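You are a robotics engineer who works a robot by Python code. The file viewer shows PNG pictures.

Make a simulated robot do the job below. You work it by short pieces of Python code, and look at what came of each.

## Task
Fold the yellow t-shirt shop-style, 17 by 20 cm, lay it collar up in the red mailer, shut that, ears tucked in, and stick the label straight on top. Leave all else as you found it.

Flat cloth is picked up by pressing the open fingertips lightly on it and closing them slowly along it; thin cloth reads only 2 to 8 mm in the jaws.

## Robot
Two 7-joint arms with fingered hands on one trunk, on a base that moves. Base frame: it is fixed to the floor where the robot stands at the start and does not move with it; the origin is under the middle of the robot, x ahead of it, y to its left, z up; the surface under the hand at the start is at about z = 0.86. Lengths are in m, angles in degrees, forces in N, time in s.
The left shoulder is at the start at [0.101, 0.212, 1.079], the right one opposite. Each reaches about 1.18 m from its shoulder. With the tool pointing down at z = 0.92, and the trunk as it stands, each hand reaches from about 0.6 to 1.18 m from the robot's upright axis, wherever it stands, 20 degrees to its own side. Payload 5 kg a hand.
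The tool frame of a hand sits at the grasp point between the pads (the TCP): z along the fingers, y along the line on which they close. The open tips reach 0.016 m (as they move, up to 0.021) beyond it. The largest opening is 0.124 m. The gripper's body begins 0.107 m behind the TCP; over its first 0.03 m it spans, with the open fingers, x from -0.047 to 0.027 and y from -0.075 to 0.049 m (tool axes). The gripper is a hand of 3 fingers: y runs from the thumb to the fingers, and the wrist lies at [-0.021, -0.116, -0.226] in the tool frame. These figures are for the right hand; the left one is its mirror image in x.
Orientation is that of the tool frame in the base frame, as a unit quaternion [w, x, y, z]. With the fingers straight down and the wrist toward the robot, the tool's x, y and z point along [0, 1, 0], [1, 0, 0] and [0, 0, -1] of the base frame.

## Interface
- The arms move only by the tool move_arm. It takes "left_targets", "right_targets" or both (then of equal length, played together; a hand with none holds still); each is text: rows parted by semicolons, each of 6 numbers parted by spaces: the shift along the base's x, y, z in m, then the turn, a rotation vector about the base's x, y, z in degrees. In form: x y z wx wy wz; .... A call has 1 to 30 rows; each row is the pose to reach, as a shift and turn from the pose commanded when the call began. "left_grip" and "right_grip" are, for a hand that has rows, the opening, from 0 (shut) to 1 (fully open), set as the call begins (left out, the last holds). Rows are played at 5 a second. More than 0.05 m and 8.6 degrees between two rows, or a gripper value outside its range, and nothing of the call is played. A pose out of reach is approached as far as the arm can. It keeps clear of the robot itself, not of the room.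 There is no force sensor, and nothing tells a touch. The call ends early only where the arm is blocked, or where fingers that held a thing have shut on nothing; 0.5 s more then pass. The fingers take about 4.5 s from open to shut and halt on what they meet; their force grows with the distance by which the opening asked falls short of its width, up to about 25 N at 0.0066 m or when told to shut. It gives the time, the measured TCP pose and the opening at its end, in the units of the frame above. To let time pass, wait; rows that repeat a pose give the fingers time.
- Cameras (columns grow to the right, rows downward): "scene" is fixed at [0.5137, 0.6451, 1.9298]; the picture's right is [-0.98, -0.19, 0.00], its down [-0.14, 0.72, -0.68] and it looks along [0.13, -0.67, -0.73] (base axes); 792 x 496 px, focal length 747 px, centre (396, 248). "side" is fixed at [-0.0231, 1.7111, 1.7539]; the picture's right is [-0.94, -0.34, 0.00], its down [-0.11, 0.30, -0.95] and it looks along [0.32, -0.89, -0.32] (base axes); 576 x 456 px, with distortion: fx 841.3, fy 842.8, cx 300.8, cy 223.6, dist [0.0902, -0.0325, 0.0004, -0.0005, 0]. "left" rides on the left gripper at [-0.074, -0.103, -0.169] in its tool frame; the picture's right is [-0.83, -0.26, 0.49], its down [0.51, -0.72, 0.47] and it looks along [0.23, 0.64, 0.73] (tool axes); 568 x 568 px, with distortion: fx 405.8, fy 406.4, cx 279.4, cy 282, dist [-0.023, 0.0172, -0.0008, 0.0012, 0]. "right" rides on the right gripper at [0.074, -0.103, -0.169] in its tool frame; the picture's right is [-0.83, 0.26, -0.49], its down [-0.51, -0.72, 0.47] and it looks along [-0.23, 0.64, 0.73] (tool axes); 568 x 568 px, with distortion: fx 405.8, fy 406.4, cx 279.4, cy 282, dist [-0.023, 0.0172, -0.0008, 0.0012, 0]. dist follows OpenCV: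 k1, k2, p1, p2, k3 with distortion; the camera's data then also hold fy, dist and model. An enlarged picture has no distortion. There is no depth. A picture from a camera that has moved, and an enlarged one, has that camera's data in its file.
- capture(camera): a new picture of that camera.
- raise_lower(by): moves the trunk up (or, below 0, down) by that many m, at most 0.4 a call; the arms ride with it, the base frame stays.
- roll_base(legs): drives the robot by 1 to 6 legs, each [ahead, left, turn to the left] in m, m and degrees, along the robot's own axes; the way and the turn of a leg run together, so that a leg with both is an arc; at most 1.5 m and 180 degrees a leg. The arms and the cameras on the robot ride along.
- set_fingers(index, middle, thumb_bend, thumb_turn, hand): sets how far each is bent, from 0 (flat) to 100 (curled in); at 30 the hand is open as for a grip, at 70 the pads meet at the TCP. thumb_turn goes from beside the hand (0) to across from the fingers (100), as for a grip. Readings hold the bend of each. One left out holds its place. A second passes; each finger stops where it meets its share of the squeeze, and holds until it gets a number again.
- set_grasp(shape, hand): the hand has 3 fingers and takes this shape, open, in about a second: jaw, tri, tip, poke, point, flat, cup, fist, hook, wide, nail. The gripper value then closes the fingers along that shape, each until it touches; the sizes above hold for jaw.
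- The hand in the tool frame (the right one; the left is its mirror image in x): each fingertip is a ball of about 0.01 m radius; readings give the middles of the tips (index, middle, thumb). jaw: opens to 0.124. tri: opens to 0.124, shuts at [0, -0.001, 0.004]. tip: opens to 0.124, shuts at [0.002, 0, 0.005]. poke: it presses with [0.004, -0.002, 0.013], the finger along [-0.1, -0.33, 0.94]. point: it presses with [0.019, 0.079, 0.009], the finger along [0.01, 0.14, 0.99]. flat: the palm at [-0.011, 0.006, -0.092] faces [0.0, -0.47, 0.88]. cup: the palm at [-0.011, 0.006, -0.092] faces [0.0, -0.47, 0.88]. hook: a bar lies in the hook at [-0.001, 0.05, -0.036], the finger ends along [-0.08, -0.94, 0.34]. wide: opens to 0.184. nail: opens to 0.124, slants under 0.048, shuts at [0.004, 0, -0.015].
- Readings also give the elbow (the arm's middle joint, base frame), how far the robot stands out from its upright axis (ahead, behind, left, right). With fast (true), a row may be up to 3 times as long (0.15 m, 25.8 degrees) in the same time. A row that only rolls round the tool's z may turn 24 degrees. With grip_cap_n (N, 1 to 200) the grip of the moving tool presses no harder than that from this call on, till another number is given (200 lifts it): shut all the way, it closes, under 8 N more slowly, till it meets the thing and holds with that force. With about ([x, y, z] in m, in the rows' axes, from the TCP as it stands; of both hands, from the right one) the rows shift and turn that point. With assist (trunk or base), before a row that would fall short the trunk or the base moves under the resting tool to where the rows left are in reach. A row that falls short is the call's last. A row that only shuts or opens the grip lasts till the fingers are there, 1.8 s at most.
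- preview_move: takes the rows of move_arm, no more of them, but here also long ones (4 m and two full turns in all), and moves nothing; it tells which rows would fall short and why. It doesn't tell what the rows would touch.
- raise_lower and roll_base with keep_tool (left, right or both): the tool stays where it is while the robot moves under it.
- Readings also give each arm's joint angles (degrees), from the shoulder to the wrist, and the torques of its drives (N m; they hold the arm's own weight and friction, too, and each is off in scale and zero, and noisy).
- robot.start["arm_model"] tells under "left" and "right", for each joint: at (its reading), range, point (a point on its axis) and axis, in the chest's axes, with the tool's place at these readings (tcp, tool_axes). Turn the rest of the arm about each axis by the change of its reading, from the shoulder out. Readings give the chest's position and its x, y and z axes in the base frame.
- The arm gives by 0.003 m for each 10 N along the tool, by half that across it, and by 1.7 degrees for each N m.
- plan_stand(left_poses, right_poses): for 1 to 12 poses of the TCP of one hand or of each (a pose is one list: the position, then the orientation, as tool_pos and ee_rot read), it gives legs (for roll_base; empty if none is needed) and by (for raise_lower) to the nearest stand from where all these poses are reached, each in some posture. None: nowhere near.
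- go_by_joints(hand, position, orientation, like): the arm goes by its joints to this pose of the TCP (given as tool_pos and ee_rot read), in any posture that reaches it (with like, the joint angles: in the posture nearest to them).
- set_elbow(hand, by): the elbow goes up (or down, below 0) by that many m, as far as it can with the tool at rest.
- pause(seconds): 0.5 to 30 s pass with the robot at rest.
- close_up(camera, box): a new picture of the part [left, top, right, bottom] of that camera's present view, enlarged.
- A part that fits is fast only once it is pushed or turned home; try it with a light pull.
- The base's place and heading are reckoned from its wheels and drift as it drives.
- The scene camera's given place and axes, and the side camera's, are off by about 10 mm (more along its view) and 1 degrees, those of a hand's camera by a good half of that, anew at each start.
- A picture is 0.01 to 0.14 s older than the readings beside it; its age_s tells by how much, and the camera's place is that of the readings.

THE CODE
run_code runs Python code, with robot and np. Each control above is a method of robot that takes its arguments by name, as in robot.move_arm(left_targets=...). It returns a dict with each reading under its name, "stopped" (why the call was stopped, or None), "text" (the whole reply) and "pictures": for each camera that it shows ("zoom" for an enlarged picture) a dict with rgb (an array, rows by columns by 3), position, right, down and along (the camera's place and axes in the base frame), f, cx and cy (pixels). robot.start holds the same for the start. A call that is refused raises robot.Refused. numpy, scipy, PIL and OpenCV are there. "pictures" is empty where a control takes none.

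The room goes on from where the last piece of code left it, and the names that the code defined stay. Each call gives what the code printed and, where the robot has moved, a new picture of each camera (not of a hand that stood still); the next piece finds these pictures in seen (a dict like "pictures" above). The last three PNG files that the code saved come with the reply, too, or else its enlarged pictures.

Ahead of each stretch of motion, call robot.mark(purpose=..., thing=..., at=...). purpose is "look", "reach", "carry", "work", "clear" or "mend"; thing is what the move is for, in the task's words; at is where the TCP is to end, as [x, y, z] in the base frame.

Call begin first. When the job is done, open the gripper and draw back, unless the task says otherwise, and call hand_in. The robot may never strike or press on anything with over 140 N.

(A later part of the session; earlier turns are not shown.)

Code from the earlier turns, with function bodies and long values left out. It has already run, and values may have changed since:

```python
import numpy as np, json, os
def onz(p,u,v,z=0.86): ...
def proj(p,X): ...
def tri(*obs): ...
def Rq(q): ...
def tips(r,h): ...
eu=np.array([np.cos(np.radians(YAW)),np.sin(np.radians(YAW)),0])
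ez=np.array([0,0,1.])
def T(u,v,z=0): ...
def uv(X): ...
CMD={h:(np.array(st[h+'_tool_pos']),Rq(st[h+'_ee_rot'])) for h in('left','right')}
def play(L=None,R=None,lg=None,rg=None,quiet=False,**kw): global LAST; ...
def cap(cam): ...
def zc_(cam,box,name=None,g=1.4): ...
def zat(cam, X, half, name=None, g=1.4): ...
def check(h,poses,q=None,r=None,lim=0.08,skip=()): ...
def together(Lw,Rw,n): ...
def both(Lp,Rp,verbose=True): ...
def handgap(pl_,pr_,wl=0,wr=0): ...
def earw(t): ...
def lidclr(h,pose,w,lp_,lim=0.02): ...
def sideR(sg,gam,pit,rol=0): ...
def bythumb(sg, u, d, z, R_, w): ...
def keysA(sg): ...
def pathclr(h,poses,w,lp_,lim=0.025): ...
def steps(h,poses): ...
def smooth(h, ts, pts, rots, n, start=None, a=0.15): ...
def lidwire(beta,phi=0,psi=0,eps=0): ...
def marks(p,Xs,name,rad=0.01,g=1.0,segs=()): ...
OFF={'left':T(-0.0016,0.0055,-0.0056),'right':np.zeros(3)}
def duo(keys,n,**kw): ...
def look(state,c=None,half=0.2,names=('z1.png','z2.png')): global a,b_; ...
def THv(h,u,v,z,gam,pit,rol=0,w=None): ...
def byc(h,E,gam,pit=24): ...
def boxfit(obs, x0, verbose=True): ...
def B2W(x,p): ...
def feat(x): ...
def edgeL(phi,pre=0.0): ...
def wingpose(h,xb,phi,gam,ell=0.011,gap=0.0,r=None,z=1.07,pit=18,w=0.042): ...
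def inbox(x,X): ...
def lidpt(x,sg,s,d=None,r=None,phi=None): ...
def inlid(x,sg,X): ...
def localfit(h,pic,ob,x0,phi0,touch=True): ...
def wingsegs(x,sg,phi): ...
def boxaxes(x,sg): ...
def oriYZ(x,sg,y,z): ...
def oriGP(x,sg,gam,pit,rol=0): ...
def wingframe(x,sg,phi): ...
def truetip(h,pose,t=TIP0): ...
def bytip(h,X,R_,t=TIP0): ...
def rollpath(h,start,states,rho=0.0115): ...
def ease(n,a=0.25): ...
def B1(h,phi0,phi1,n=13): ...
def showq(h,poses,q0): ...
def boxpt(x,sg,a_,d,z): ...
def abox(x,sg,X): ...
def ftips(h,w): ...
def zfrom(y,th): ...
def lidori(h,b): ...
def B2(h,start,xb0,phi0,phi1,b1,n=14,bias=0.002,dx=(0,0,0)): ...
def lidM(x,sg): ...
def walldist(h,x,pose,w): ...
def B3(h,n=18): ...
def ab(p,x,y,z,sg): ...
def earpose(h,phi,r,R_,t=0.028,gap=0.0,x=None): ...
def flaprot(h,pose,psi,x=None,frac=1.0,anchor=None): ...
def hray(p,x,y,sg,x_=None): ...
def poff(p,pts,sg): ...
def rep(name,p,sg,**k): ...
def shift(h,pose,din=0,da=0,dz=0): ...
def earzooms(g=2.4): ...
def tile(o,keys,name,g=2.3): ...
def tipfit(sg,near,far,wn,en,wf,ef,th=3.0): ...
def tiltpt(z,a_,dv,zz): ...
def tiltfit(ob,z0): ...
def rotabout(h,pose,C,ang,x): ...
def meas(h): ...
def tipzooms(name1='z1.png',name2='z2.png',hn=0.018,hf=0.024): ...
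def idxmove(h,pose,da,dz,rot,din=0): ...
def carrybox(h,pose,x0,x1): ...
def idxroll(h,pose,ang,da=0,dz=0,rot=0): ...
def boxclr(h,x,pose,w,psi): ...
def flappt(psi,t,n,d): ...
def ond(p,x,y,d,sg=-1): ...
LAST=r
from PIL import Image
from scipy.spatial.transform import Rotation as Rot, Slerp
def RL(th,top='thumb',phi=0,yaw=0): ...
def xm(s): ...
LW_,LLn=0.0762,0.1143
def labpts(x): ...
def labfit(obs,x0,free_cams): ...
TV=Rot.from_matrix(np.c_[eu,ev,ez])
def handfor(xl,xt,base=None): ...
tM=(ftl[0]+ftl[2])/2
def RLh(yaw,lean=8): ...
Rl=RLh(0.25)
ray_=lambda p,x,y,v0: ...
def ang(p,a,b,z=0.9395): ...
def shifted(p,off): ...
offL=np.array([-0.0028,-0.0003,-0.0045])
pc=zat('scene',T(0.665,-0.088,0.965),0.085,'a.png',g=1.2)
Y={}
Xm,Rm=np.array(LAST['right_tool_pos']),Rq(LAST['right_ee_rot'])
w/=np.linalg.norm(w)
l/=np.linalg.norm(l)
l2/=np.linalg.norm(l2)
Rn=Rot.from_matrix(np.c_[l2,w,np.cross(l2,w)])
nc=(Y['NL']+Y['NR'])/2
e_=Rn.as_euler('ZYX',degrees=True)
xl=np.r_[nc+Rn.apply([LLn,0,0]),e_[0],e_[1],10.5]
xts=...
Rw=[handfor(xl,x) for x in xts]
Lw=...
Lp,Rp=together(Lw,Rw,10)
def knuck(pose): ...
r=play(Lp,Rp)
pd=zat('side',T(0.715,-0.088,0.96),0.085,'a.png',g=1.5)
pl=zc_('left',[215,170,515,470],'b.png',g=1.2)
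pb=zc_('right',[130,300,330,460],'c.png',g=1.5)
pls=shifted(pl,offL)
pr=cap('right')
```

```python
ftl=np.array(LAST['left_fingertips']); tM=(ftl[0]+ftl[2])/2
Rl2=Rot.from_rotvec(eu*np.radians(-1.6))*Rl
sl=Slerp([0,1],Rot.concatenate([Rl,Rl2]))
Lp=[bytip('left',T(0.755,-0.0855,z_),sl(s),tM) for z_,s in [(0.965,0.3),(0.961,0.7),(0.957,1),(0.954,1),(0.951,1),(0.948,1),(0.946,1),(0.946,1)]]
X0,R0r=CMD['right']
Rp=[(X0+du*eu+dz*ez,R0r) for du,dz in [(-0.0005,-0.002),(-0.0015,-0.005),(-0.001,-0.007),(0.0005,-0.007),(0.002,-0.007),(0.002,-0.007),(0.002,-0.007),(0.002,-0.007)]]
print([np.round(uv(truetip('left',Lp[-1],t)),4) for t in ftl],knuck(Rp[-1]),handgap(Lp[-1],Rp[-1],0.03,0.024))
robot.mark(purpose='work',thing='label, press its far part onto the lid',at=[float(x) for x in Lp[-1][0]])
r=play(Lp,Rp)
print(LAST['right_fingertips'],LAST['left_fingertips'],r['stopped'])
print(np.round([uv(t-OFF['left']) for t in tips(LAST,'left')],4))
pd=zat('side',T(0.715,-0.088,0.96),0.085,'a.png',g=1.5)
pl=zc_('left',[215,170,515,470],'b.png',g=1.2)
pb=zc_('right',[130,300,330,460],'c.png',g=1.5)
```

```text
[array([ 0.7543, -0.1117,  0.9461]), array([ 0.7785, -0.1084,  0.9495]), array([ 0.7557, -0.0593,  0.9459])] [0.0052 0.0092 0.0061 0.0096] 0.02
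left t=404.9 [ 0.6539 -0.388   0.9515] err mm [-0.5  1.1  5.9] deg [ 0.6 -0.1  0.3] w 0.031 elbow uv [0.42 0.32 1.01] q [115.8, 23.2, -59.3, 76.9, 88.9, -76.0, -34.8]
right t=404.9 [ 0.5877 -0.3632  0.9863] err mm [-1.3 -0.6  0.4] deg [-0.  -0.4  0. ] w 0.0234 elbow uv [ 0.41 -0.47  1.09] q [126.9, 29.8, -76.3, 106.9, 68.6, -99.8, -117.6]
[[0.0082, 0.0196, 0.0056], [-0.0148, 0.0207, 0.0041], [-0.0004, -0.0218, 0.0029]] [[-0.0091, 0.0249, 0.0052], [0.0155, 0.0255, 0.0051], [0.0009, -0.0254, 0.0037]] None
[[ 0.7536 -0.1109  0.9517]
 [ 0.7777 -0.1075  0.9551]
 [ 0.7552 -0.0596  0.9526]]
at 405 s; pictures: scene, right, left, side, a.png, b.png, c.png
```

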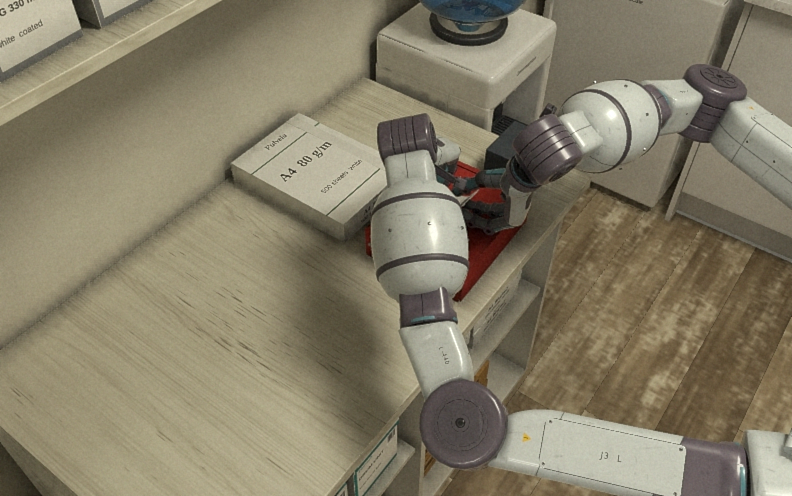

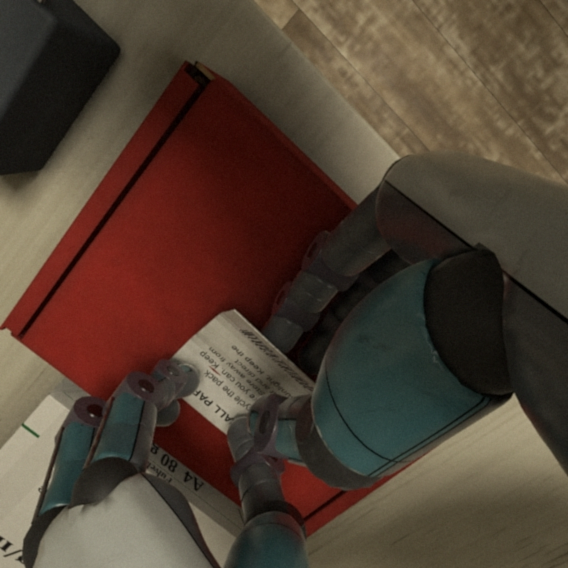

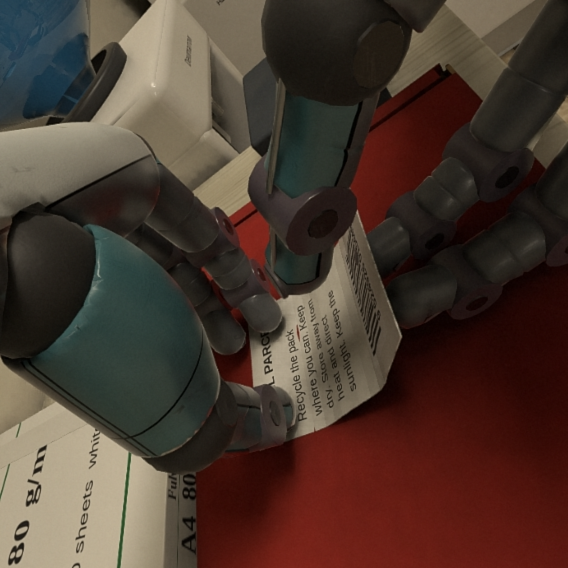

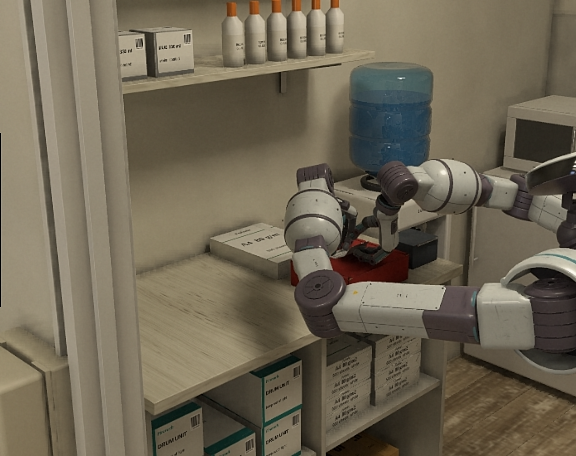

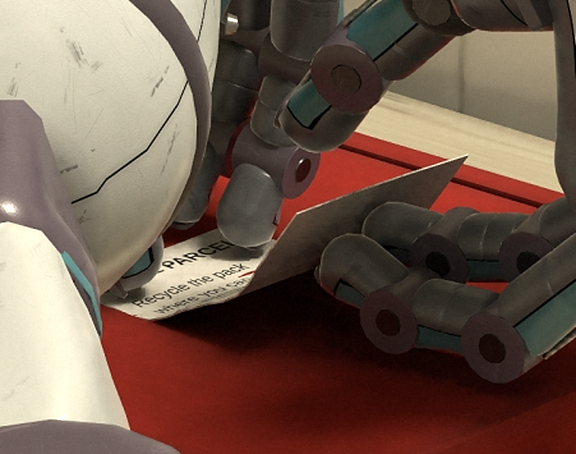

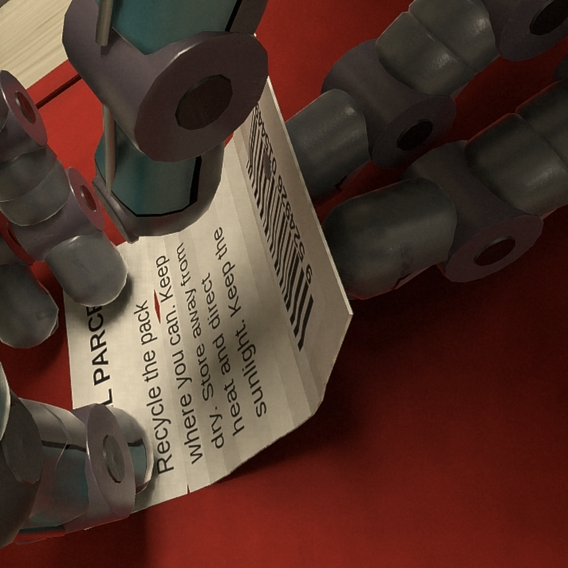

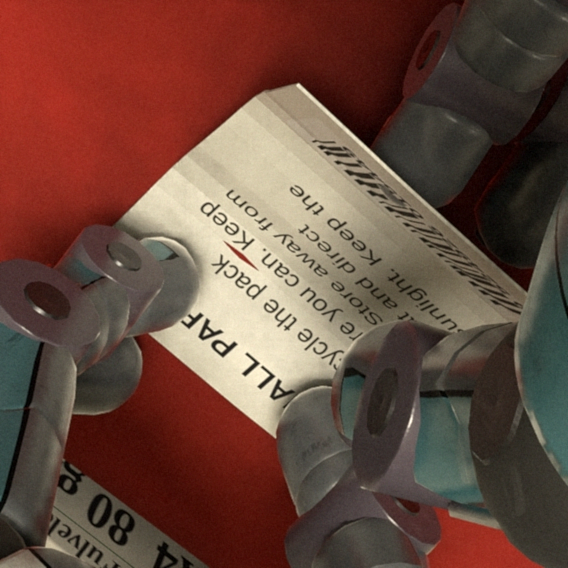

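```python
pls=shifted(pl,offL)
print('L far edge',ang(pls,(64,290),(73,405),0.940),'R far edge',ang(pb,(186,356),(277,437),0.940))
X0,R0r=CMD['right']
P=[(X0+dz*ez-du*eu,R0r) for du,dz in [(0.002,0),(0.006,0),(0.010,0),(0.014,0),(0.019,0),(0.024,0),(0.030,0),(0.037,0.001),(0.044,0.003),(0.049,0.005)]]
robot.mark(purpose='clear',thing='label, finger out from under it',at=[float(x) for x in P[-1][0]])
r=play(None,P)
print(LAST['right_fingertips'],LAST['left_fingertips'],r['stopped'])
pd=zat('side',T(0.705,-0.088,0.955),0.085,'a.png',g=1.5)
pl=zc_('left',[215,170,515,470],'b.png',g=1.2)
pb=zc_('right',[130,300,330,480],'c.png',g=1.5)
```

```text
L far edge (array([ 0.7732, -0.1198]), array([ 0.7738, -0.0817]), -0.9, 0.0381) R far edge (array([ 0.772 , -0.0905]), array([ 0.7733, -0.0606]), -2.5, 0.03)
right t=407.4 [ 0.543  -0.3423  0.9921] err mm [-1.5 -0.1  1.2] deg [-0.1 -0.6 -0. ] w 0.0241 elbow uv [ 0.41 -0.48  1.09] q [126.8, 31.0, -75.1, 113.9, 70.3, -102.7, -112.4]
[[0.0088, 0.0194, 0.0045], [-0.0148, 0.0207, 0.0041], [-0.0004, -0.0218, 0.0029]] [[-0.0091, 0.0249, 0.0052], [0.0155, 0.0255, 0.0051], [-0.0001, -0.0259, 0.0037]] None
at 407 s; pictures: scene, right, side, a.png, b.png, c.png
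```

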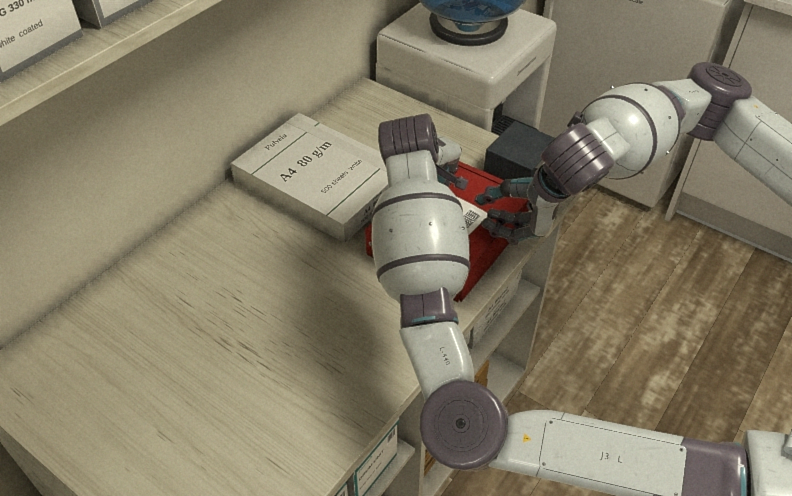

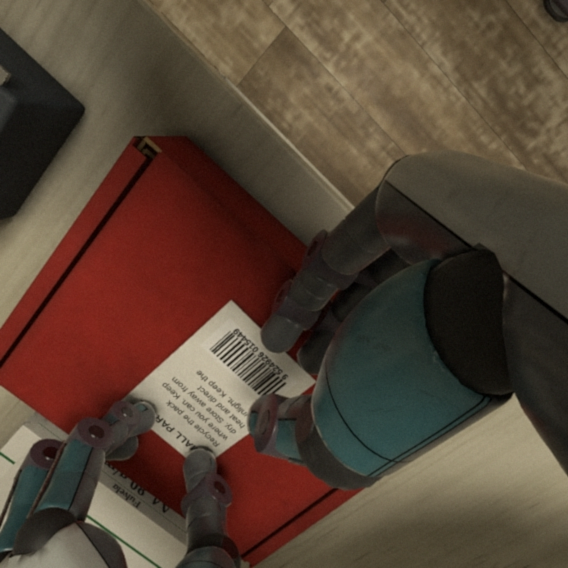

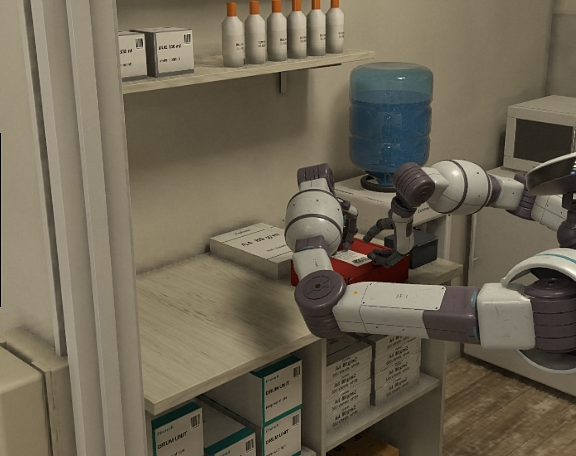

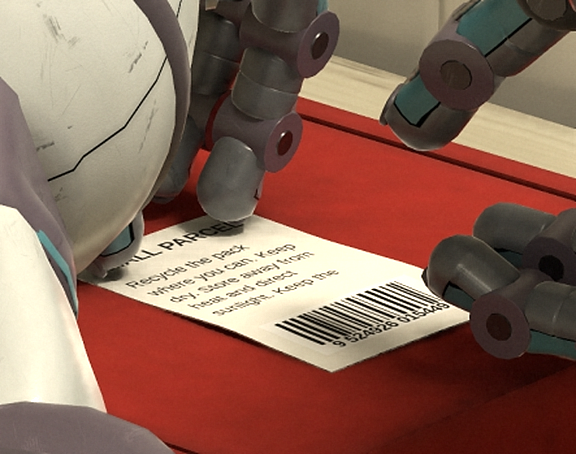

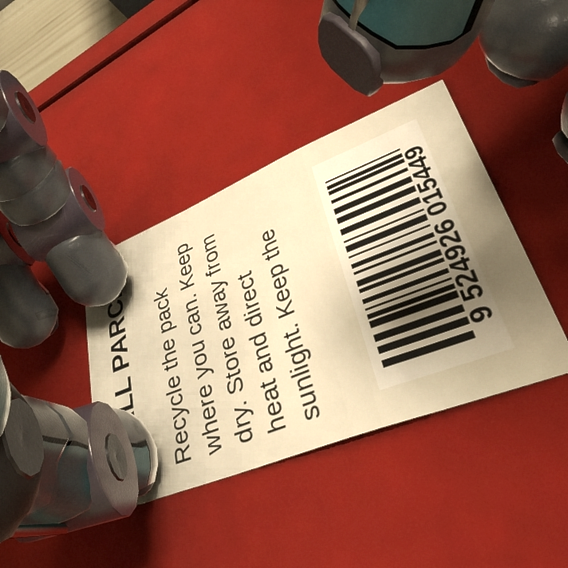

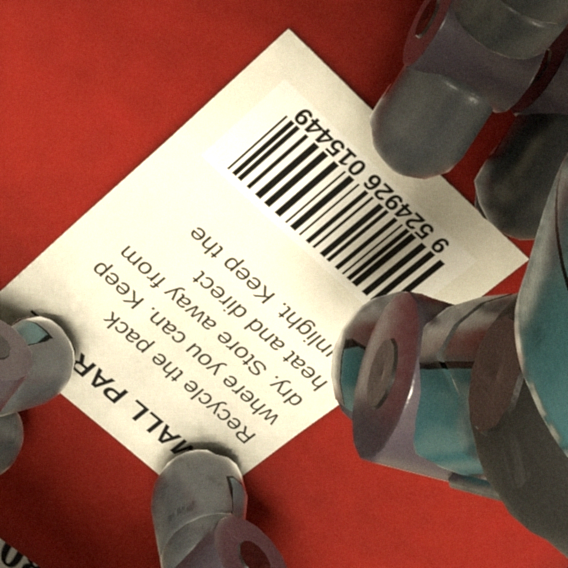

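```python
pls=shifted(pl,offL); pr=cap('right'); pLf=shifted(cap('left'),offL)
print('R near edge',ang(pb,(289,29),(529,260),0.940),'right edge',ang(pb,(0,289),(289,29),0.940),'slot',ang(pr,(150,160),(2,363)))
print('L right edge',ang(pls,(116,245),(442,80),0.940),'left',ang(pls,(138,505),(568,373),0.940),'near',ang(pls,(442,80),(568,343),0.940),'slot',ang(pls,(39,111),(196,0)))
pc=zc_('scene',[425,165,545,305],'a.png',g=1.3)
p8=zc_('right',[0,120,330,450],'b.png',g=1.5)
Image.fromarray(pLf['rgb']).resize((1136,1136)).save('c.png')
```

```text
R near edge (array([ 0.6504, -0.1221]), array([ 0.6534, -0.046 ]), -2.2, 0.0762) right edge (array([ 0.7538, -0.1272]), array([ 0.6504, -0.1221]), -2.9, 0.1035) slot (array([ 0.6203, -0.2094]), array([ 0.8055, -0.2058]), 1.1, 0.1853)
L right edge (array([ 0.7507, -0.1274]), array([ 0.6487, -0.1231]), -2.4, 0.1021) left (array([ 0.7552, -0.0504]), array([ 0.6542, -0.0462]), -2.4, 0.1012) near (array([ 0.6487, -0.1231]), array([ 0.6517, -0.0515]), -2.4, 0.0716) slot (array([ 0.7773, -0.2052]), array([ 0.7041, -0.2067]), 1.2, 0.0732)
at 407 s; pictures: a.png, b.png, c.png
```

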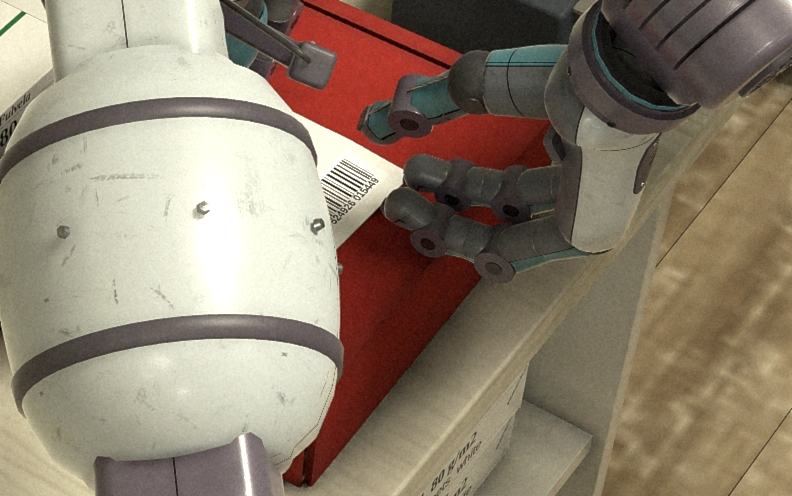

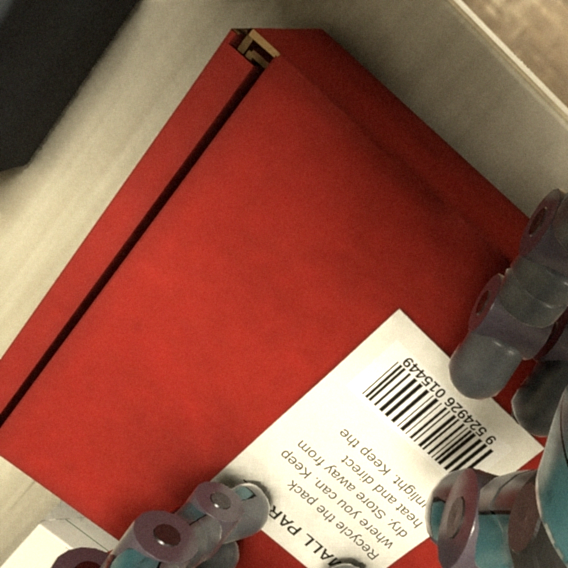

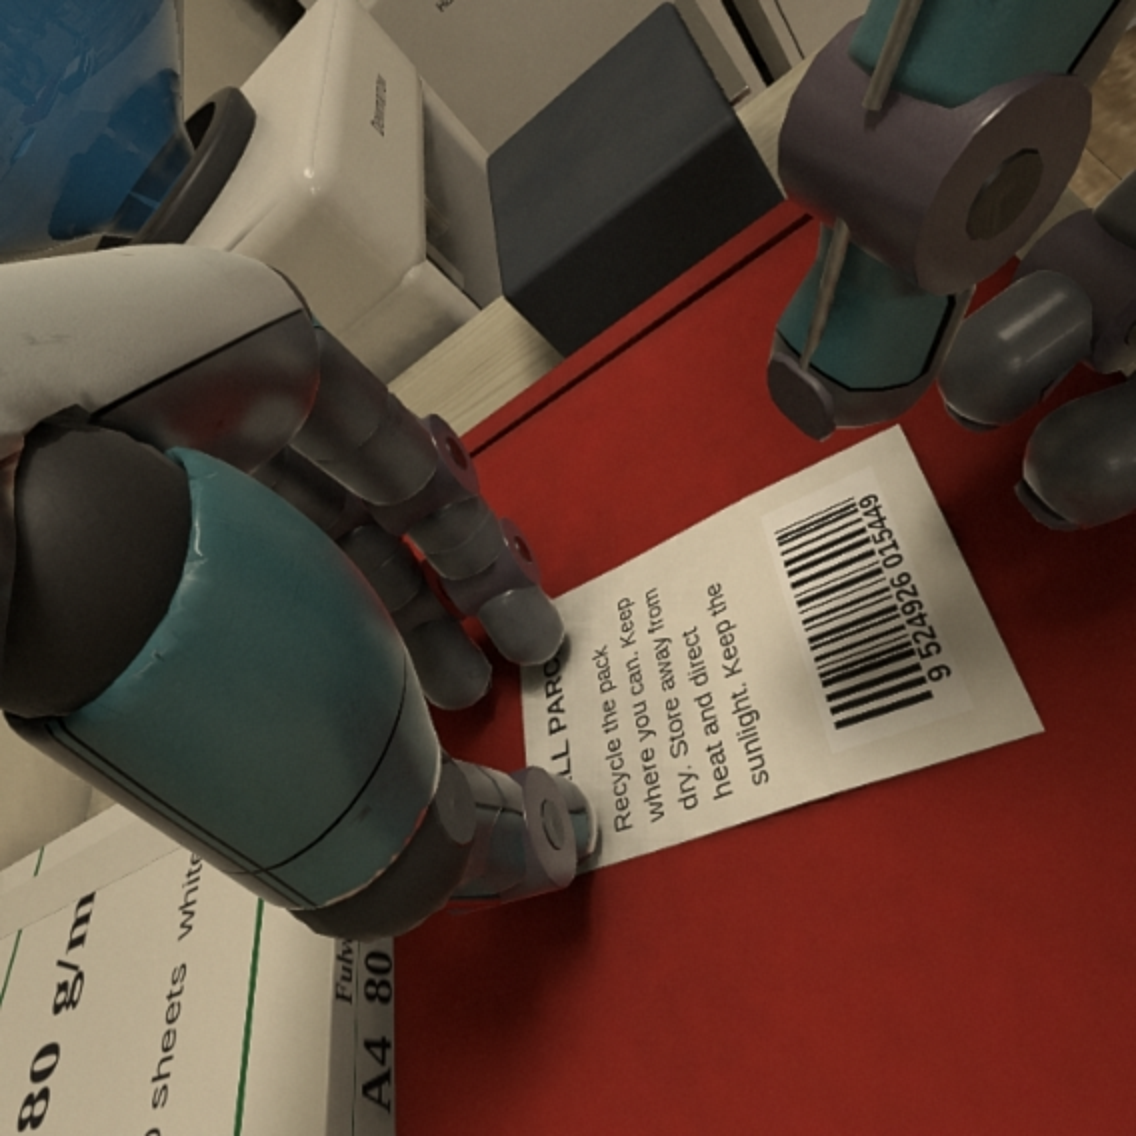

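```python
from scipy.ndimage import map_coordinates,gaussian_filter
def edge(p,a,b,ch=1,half=6,n=30,sign=0):
    im=gaussian_filter(p['rgb'][:,:,ch].astype(float),0.8); a=np.array(a,float); b=np.array(b,float)
    t=(b-a)/np.linalg.norm(b-a); nn=np.array([-t[1],t[0]]); ss=np.arange(-half,half+.01,.25); out=[]
    for s in np.linspace(0.05,0.95,n):
        c=a+(b-a)*s; pr_=c[None]+ss[:,None]*nn
        v=map_coordinates(im,[pr_[:,1],pr_[:,0]],order=3,mode='nearest'); g=np.gradient(v)
        g=np.abs(g) if sign==0 else g*sign
        out.append(c+ss[np.argmax(g)]*nn)
    return np.array(out)
def lyaw(p,E,z=0.9397):
    W=np.array([uv(onz(p,x,y,z))[:2] for x,y in E]); 
    for _ in range(2):
        c=W.mean(0); d=np.linalg.svd(W-c)[2][0]; rr=(W-c)@[-d[1],d[0]]; keep=np.abs(rr)<max(2*rr.std(),1e-4); W=W[keep]
    return round(float((np.degrees(np.arctan2(d[1],d[0]))+45)%90-45),2),round(float(rr.std()*1000),2),np.round(c,4)
E=dict(labR=edge(p8,(214,481),(400,310)),labN=edge(p8,(400,310),(448,358)),lidR=edge(p8,(266,70),(0,426),ch=0,half=4),outer=edge(p8,(228,36),(0,360),ch=0,half=5),rear=edge(p8,(0,456),(118,536),ch=1))
for k,v in E.items(): print(k,lyaw(p8,v))
print('scene: label right edge',lyaw(pc,edge(pc,(305,120),(402,171))),'near',lyaw(pc,edge(pc,(402,171),(338,246))),'lid right edge',lyaw(pc,edge(pc,(303,3),(440,66),ch=0,half=4)))
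pl9=shifted(zc_('left',[230,90,540,450],'a.png',g=1.4),offL)
print(np.round(proj(pl9,[T(0.6487,-0.1231,0.94),T(0.7507,-0.1274,0.94),T(0.7552,-0.0504,0.94),T(0.652,-0.0462,0.94)])))
```

```text
labR (-2.65, 0.05, array([ 0.706 , -0.1249]))
labN (-2.7, 0.04, array([ 0.651 , -0.1093]))
lidR (1.12, 0.03, array([ 0.7064, -0.2068]))
outer (1.15, 0.04, array([ 0.6949, -0.2224]))
rear (2.06, 0.05, array([ 0.8221, -0.1694]))
scene: label right edge (-2.68, 0.34, array([ 0.6867, -0.124 ])) near (-0.48, 0.26, array([ 0.6512, -0.0848])) lid right edge (-0.07, 0.92, array([ 0.7262, -0.204 ]))
[[384. 193.]
 [112. 330.]
 [131. 547.]
 [499. 434.]]
at 407 s; pictures: a.png
```

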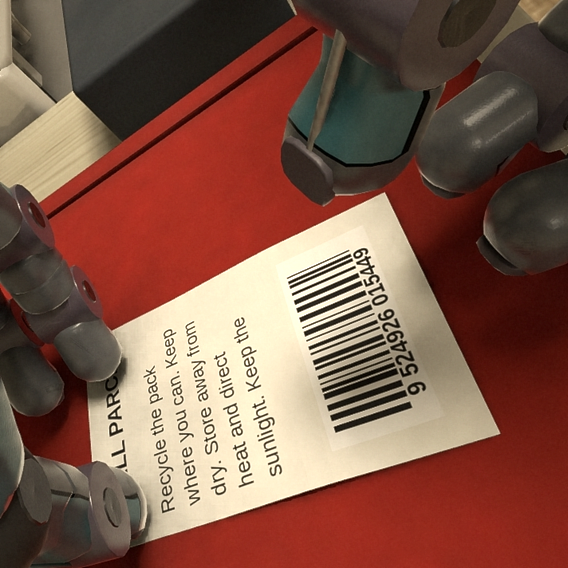

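```python
Xc=T(0.755,-0.0855,0.946)
P=[bytip('left',Xc,Rot.from_rotvec(ez*np.radians(a_))*Rl2,tM) for a_ in (1.0,2.2,3.4,4.0)]
robot.mark(purpose='work',thing='label, turn it straight',at=[float(x) for x in P[-1][0]])
r=play(P,None)
print(LAST['left_fingertips'],r['stopped'])
p8=zc_('right',[0,120,330,450],'b.png',g=1.5)
pl9=shifted(zc_('left',[230,90,540,450],'a.png',g=1.4),offL)
E=dict(labR=edge(p8,(214,481),(400,310),half=14),lidR=edge(p8,(266,70),(0,426),ch=0,half=4),outer=edge(p8,(228,36),(0,360),ch=0,half=5),rear=edge(p8,(0,456),(118,536),ch=1))
for k,v in E.items(): print(k,lyaw(p8,v))
```

```text
left t=408.6 [ 0.6532 -0.3885  0.9514] err mm [-1.3  0.3  5.8] deg [ 0.4 -0.2  0.3] w 0.0314 elbow uv [0.42 0.33 1.01] q [115.7, 23.9, -59.7, 78.8, 86.3, -74.7, -29.8]
[[-0.0091, 0.0249, 0.0052], [0.0155, 0.0255, 0.0051], [0.0021, -0.0261, 0.0032]] None
labR (-2.53, 0.03, array([ 0.7042, -0.1252]))
lidR (1.11, 0.03, array([ 0.7065, -0.2068]))
outer (1.18, 0.03, array([ 0.695 , -0.2224]))
rear (2.16, 0.04, array([ 0.8216, -0.1692]))
at 409 s; pictures: scene, left, side, b.png, a.png
```

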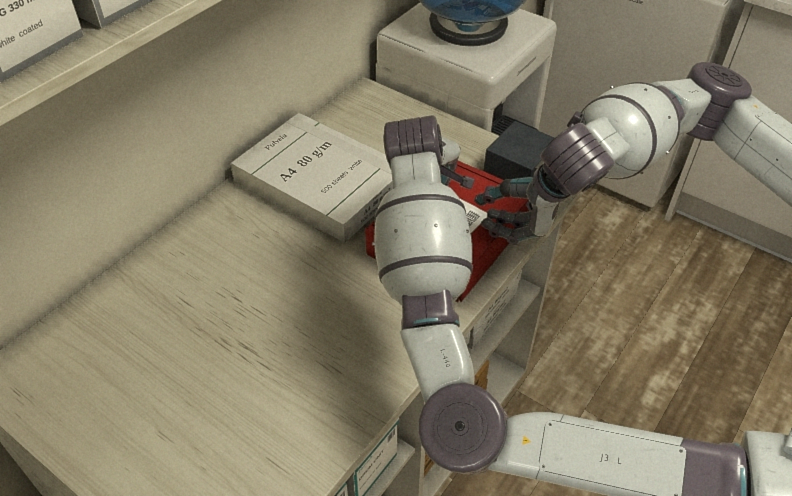

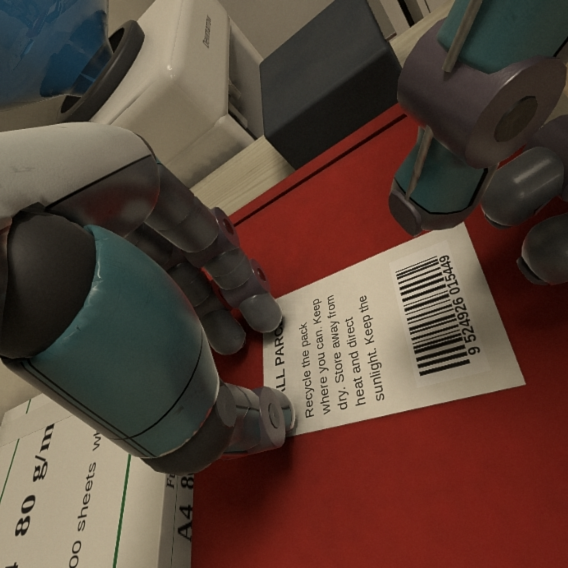

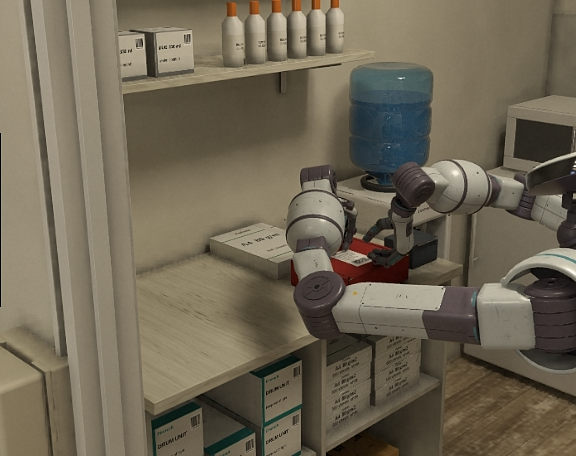

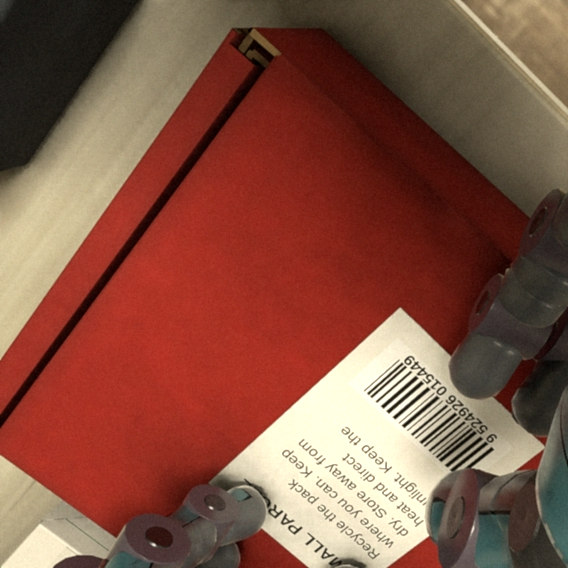

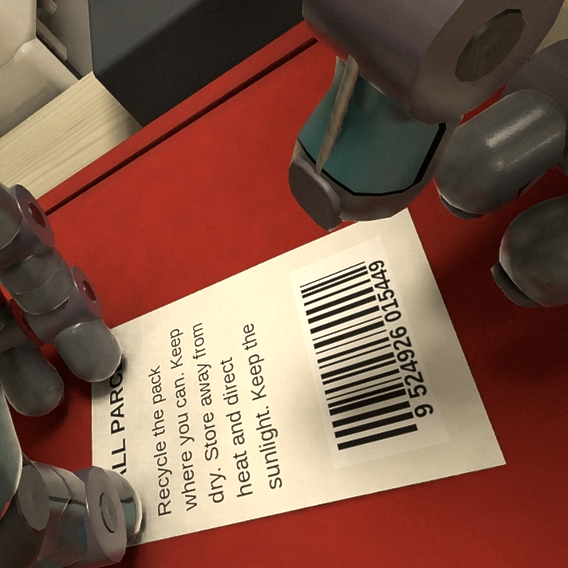

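```python
ftl=np.array([[-0.0085,0.0248,0.0053],[0.0155,0.0255,0.0051],[0.0005,-0.0262,0.0039]]); tM=(ftl[0]+ftl[2])/2
Rd=Rot.from_rotvec(eu*np.radians(-1.6))*RLh(-1.0,0.5)
def vc(u): return -0.0845-(u-0.652)*0.044
def dab(u0,v0,u1,v1,Ra=None):
    sl=Slerp([0,1],Rot.concatenate([Ra or Rd,Rd]))
    w=[(0.0,0.952,0),(0.12,0.959,0.2),(0.5,0.962,0.6),(0.88,0.959,0.95),(1,0.953,1),(1,0.948,1),(1,0.9455,1),(1,0.9455,1)]
    return [bytip('left',T(u0+(u1-u0)*s,v0+(v1-v0)*s,z_),sl(k),tM) for s,z_,k in w]
Lp=dab(0.755,-0.0855,0.706,vc(0.706),CMD['left'][1])+dab(0.706,vc(0.706),0.668,vc(0.668))
print([np.round(uv(truetip('left',Lp[-1],t)),4) for t in ftl])
ts=[0.3,0.65,1.0]
Rp=smooth('right',ts,[T(0.605,-0.125,1.02),T(0.585,-0.23,1.055),T(0.575,-0.31,1.07)],list(zip(ts,[Slerp([0,1],Rot.concatenate([CMD['right'][1],RL(24,'thumb',10)]))(s) for s in ts])),16)
print(steps('left',Lp),steps('right',Rp)); both(Lp,Rp)
print([handgap(a,b,0.03,0.024) for a,b in zip(Lp,Rp)],min(knuck(p).min() for p in Rp))
```

```text
[array([ 0.6669, -0.1111,  0.9455]), array([ 0.6908, -0.1086,  0.9459]), array([ 0.6691, -0.0593,  0.9455])]
(np.float64(0.019), np.float64(3.7)) (np.float64(0.026), np.float64(0.9))
left q [113.  27. -58.  88.  93. -80. -26.] err 0.000 margin 34 (J6) {'lid': (0.016, 'finger'), 'box': (-0.007, 'tip'), 'lid2': (0.016, 'finger')}
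right q [ 124.   64.  -60.  126.   85.  -93. -127.] err 0.000 margin 12 (J6) {'box': (0.013, 'finger')}
gap (0.054, 'hand', 'tip') clear 0.016 every row is in reach
[0.063, 0.068, 0.065, 0.053, 0.052, 0.06, 0.072, 0.088, 0.106, 0.12, 0.123, 0.13, 0.143, 0.158, 0.167, 0.17] 0.012
at 409 s; pictures: scene, side
```

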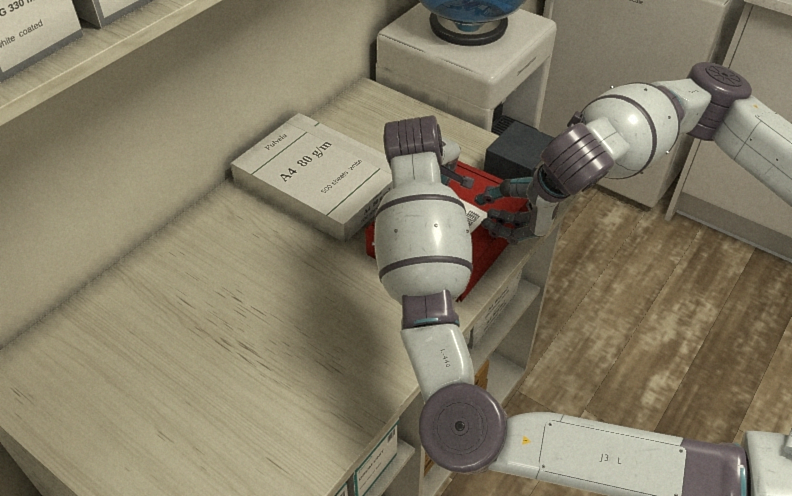

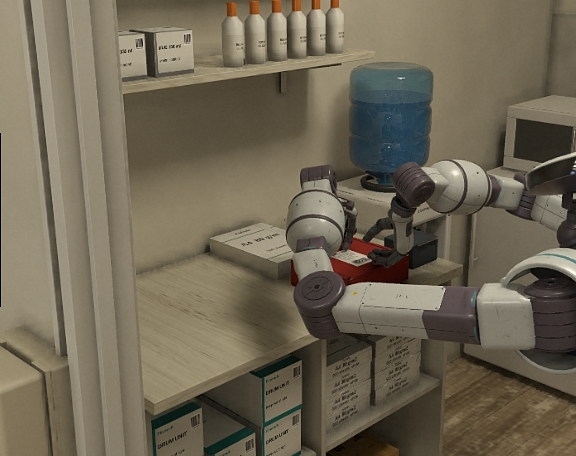

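```python
d1=dab(0.755,-0.0855,0.706,vc(0.706),CMD['left'][1]); d2=dab(0.706,vc(0.706),0.668,vc(0.668))
Lp=d1+[d1[-1]]+d2+[d2[-1]]
Rp=smooth('right',ts,[T(0.605,-0.125,1.02),T(0.585,-0.23,1.055),T(0.575,-0.31,1.07)],list(zip(ts,[Slerp([0,1],Rot.concatenate([CMD['right'][1],RL(24,'thumb',10)]))(s) for s in ts])),len(Lp))
g_=min(handgap(a,b,0.03,0.024) for a,b in zip(Lp,Rp)); print(g_); assert g_>0.035
robot.mark(purpose='work',thing='label, press it down on the lid',at=[float(x) for x in Lp[-1][0]])
r=play(Lp,Rp)
print(LAST['left_fingertips'],r['stopped'])
print(np.round([uv(t-OFF['left']) for t in tips(LAST,'left')],4))
pd=zat('side',T(0.705,-0.088,0.95),0.085,'a.png',g=1.5)
pb=zc_('right',[150,300,480,568],'b.png',g=1.3)
```

```text
0.049
left t=412.7 [ 0.5752 -0.3515  0.9511] err mm [-0.6  1.1  6.6] deg [ 0.5 -0.4  0.5] w 0.0284 elbow uv [0.41 0.35 1.  ] q [113.7, 27.2, -58.5, 88.1, 93.0, -80.0, -25.4]
right t=412.7 [ 0.3913 -0.5219  1.0705] err mm [-1.6  0.   0.5] deg [-0.1 -0.1 -0.1] w 0.0241 elbow uv [ 0.22 -0.68  1.09] q [124.1, 64.2, -59.7, 126.5, 84.6, -92.5, -127.3]
[[-0.0091, 0.0249, 0.0052], [0.0155, 0.0255, 0.0051], [-0.0002, -0.0247, 0.0042]] None
[[ 0.6656 -0.1105  0.9519]
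 [ 0.6901 -0.1076  0.9522]
 [ 0.6674 -0.0601  0.952 ]]
at 413 s; pictures: scene, right, left, side, a.png, b.png
```

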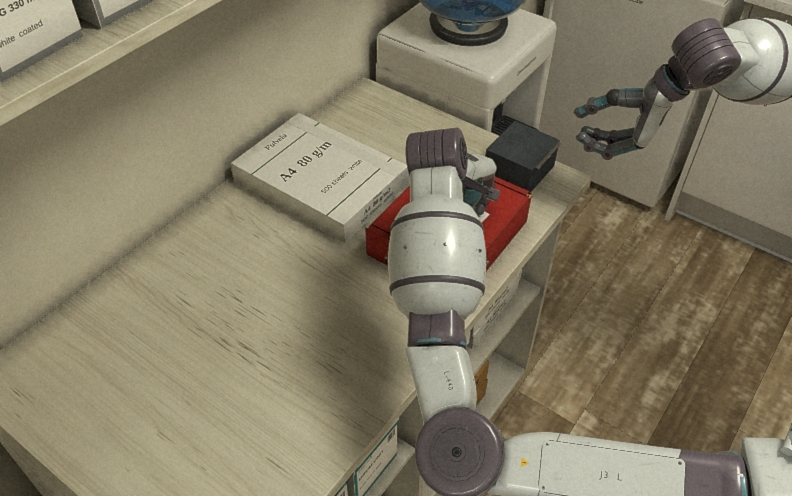

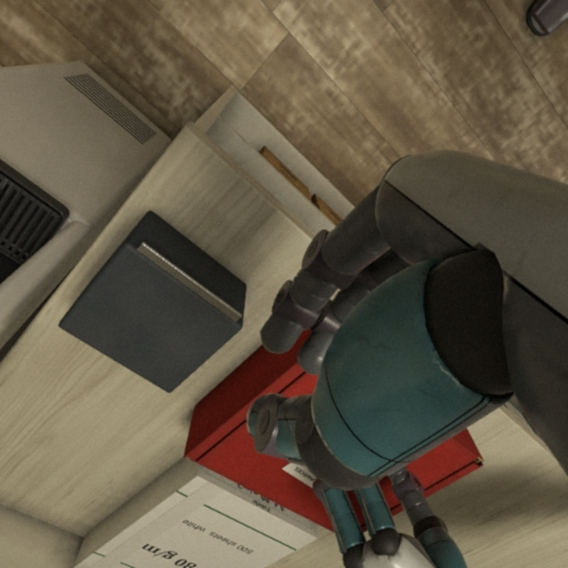

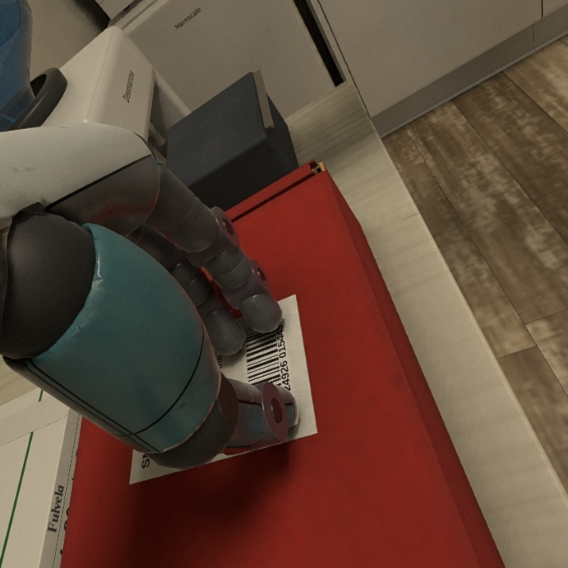

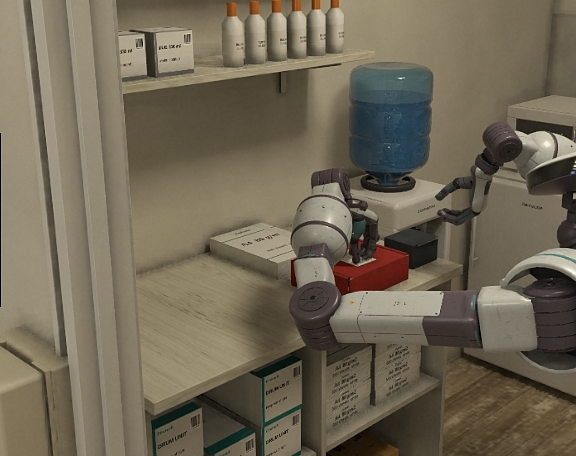

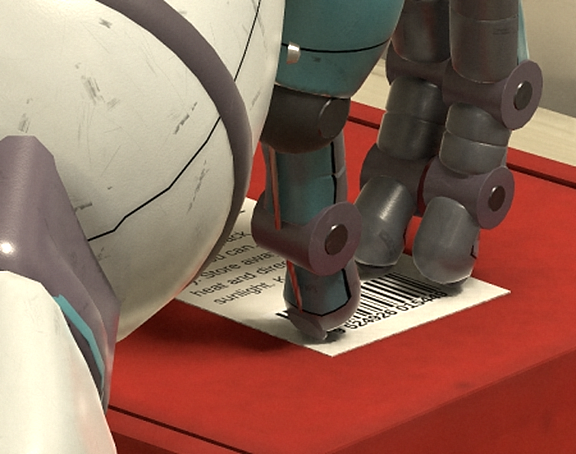

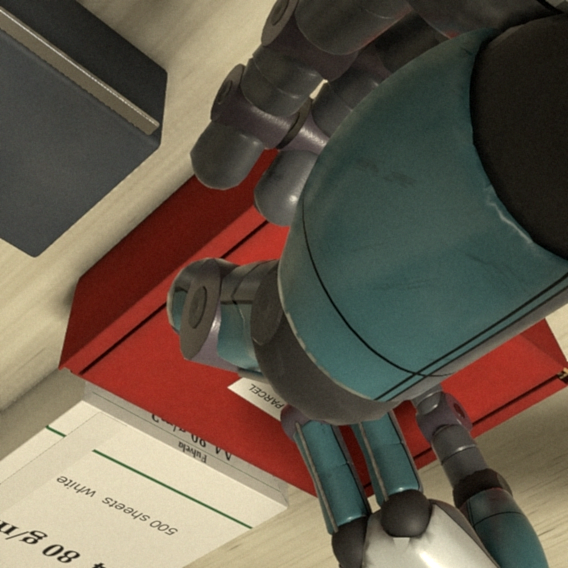

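```python
d1=dab(0.668,vc(0.668),0.672,vc(0.672)+0.025); d2=dab(0.672,vc(0.672)+0.025,0.720,vc(0.72)+0.025)
Lp=d1+[d1[-1]]+d2+[d2[-1]]
print(steps('left',Lp),check('left',Lp,skip=('lid','lid2','box')))
robot.mark(purpose='work',thing='label, press its middle down',at=[float(x) for x in Lp[-1][0]])
r=play(Lp,None)
print(np.round([uv(t-OFF['left']) for t in tips(LAST,'left')],4),r['stopped'])
# plan the way out
ts=[0.25,0.6,1.0]
Re=Rot.from_rotvec(ez*np.radians(15))*RLh(0,14)
sl=Slerp([0,1],Rot.concatenate([Rd,Re]))
Lw=[bytip('left',T(0.718,-0.058,0.985),sl(0.1),tM),bytip('left',T(0.69,0.06,1.05),sl(0.55),tM),bytip('left',T(0.64,0.24,1.08),Re,tM)]
X0,R0r=CMD['right']
Rw=[(X0+T(-0.001,-0.01,0.008),R0r),(X0+T(-0.003,-0.035,0.025),R0r),(X0+T(-0.005,-0.06,0.04),R0r)]
Lp,Rp=together(Lw,Rw,20)
print(steps('left',Lp),steps('right',Rp)); both(Lp,Rp)
```

```text
left q [114.  25. -58.  78.  94. -81. -34.] err 0.000 margin 33 (J6) {}
(np.float64(0.019), np.float64(0.0)) [114.4465  25.2313 -58.0136  77.9683  94.3915 -81.0038 -33.8396]
left t=416.4 [ 0.6325 -0.3528  0.9502] err mm [0.  0.9 5.7] deg [ 0.5 -0.4  0.5] w 0.03 elbow uv [0.42 0.34 1.01] q [114.8, 25.1, -57.8, 78.2, 93.8, -81.6, -33.0]
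[[ 0.7182 -0.0877  0.951 ]
 [ 0.7427 -0.0849  0.9513]
 [ 0.7201 -0.0372  0.9527]] None
(np.float64(0.034), np.float64(1.6)) (np.float64(0.006), np.float64(0.0))
left q [116.  57. -47.  99.  96. -84. -30.] err 0.000 margin 30 (J6) {'lid': (0.023, 'fore'), 'box': (-0.006, 'tip'), 'lid2': (0.023, 'fore')}
right q [ 126.   69.  -57.  123.   90.  -94. -135.] err 0.000 margin 17 (J4) {}
gap (0.218, 'finger', 'tip') clear 0.023 every row is in reach
at 416 s; pictures: scene, left, side
```

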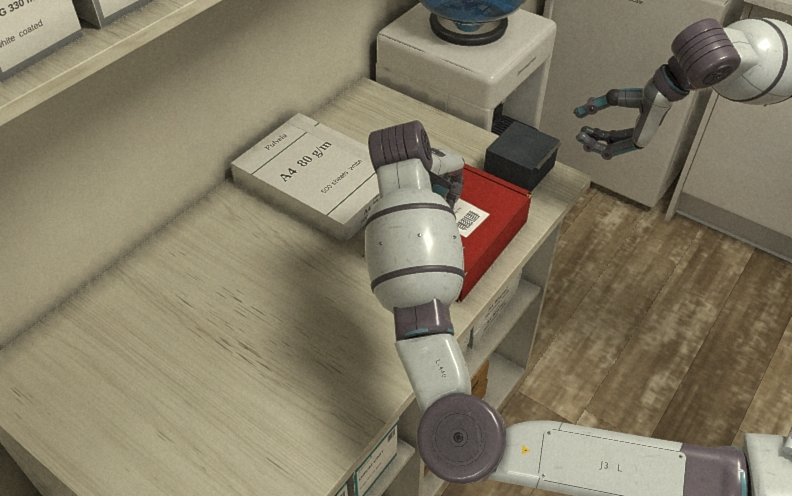

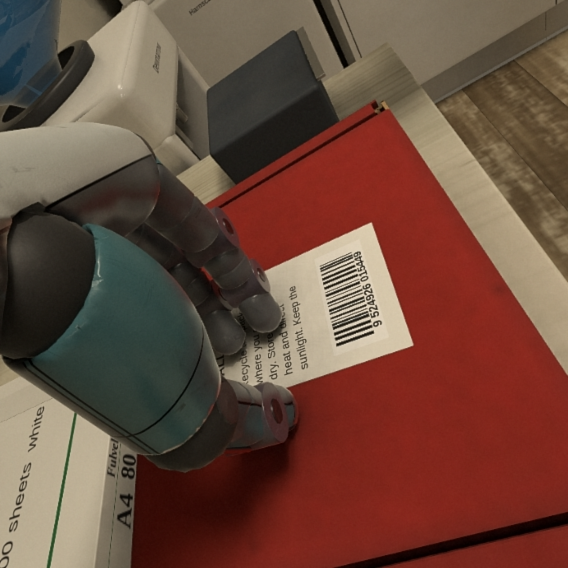

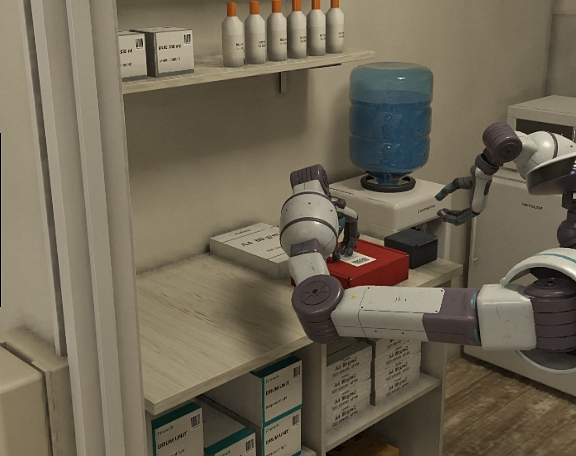

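```python
X0l=truetip('left',CMD['left'],tM); u0,v0,z0=uv(X0l)
pre=[bytip('left',T(u0,v0,z),Rd,tM) for z in (0.955,0.968)]
keep=CMD['left']; CMD['left']=pre[-1]
Lw=[bytip('left',T(0.716,-0.045,1.0),sl(0.15),tM),bytip('left',T(0.69,0.07,1.055),sl(0.58),tM),bytip('left',T(0.64,0.24,1.08),Re,tM)]
Lp,Rp=together(Lw,Rw,18); CMD['left']=keep
Lp=pre+Lp; Rp=[CMD['right']]*2+Rp
print(steps('left',Lp),steps('right',Rp))
robot.mark(purpose='clear',thing='red mailer with its label',at=[float(x) for x in Lp[-1][0]])
r=play(Lp,Rp,lg=1.0,rg=1.0)
pc=zc_('scene',[375,140,545,310],'a.png',g=1.3)
pd=zc_('side',[280,220,440,320],'b.png',g=1.4)
```

```text
(np.float64(0.037), np.float64(1.7)) (np.float64(0.006), np.float64(0.0))
left t=421.6 [ 0.685  -0.0438  1.0805] err mm [-0.3  0.5  0.7] deg [ 0.1 -0.1  0.5] w 0.1231 elbow uv [0.26 0.55 1.05] q [116.0, 57.3, -46.9, 99.2, 95.9, -84.0, -29.6]
right t=421.6 [ 0.3631 -0.5746  1.11  ] err mm [-0.1 -0.3  0. ] deg [ 0.1 -0.5 -0.1] w 0.1191 elbow uv [ 0.18 -0.7   1.1 ] q [126.7, 69.7, -57.5, 123.1, 89.7, -93.3, -134.9]
at 422 s; pictures: scene, right, left, side, a.png, b.png
```

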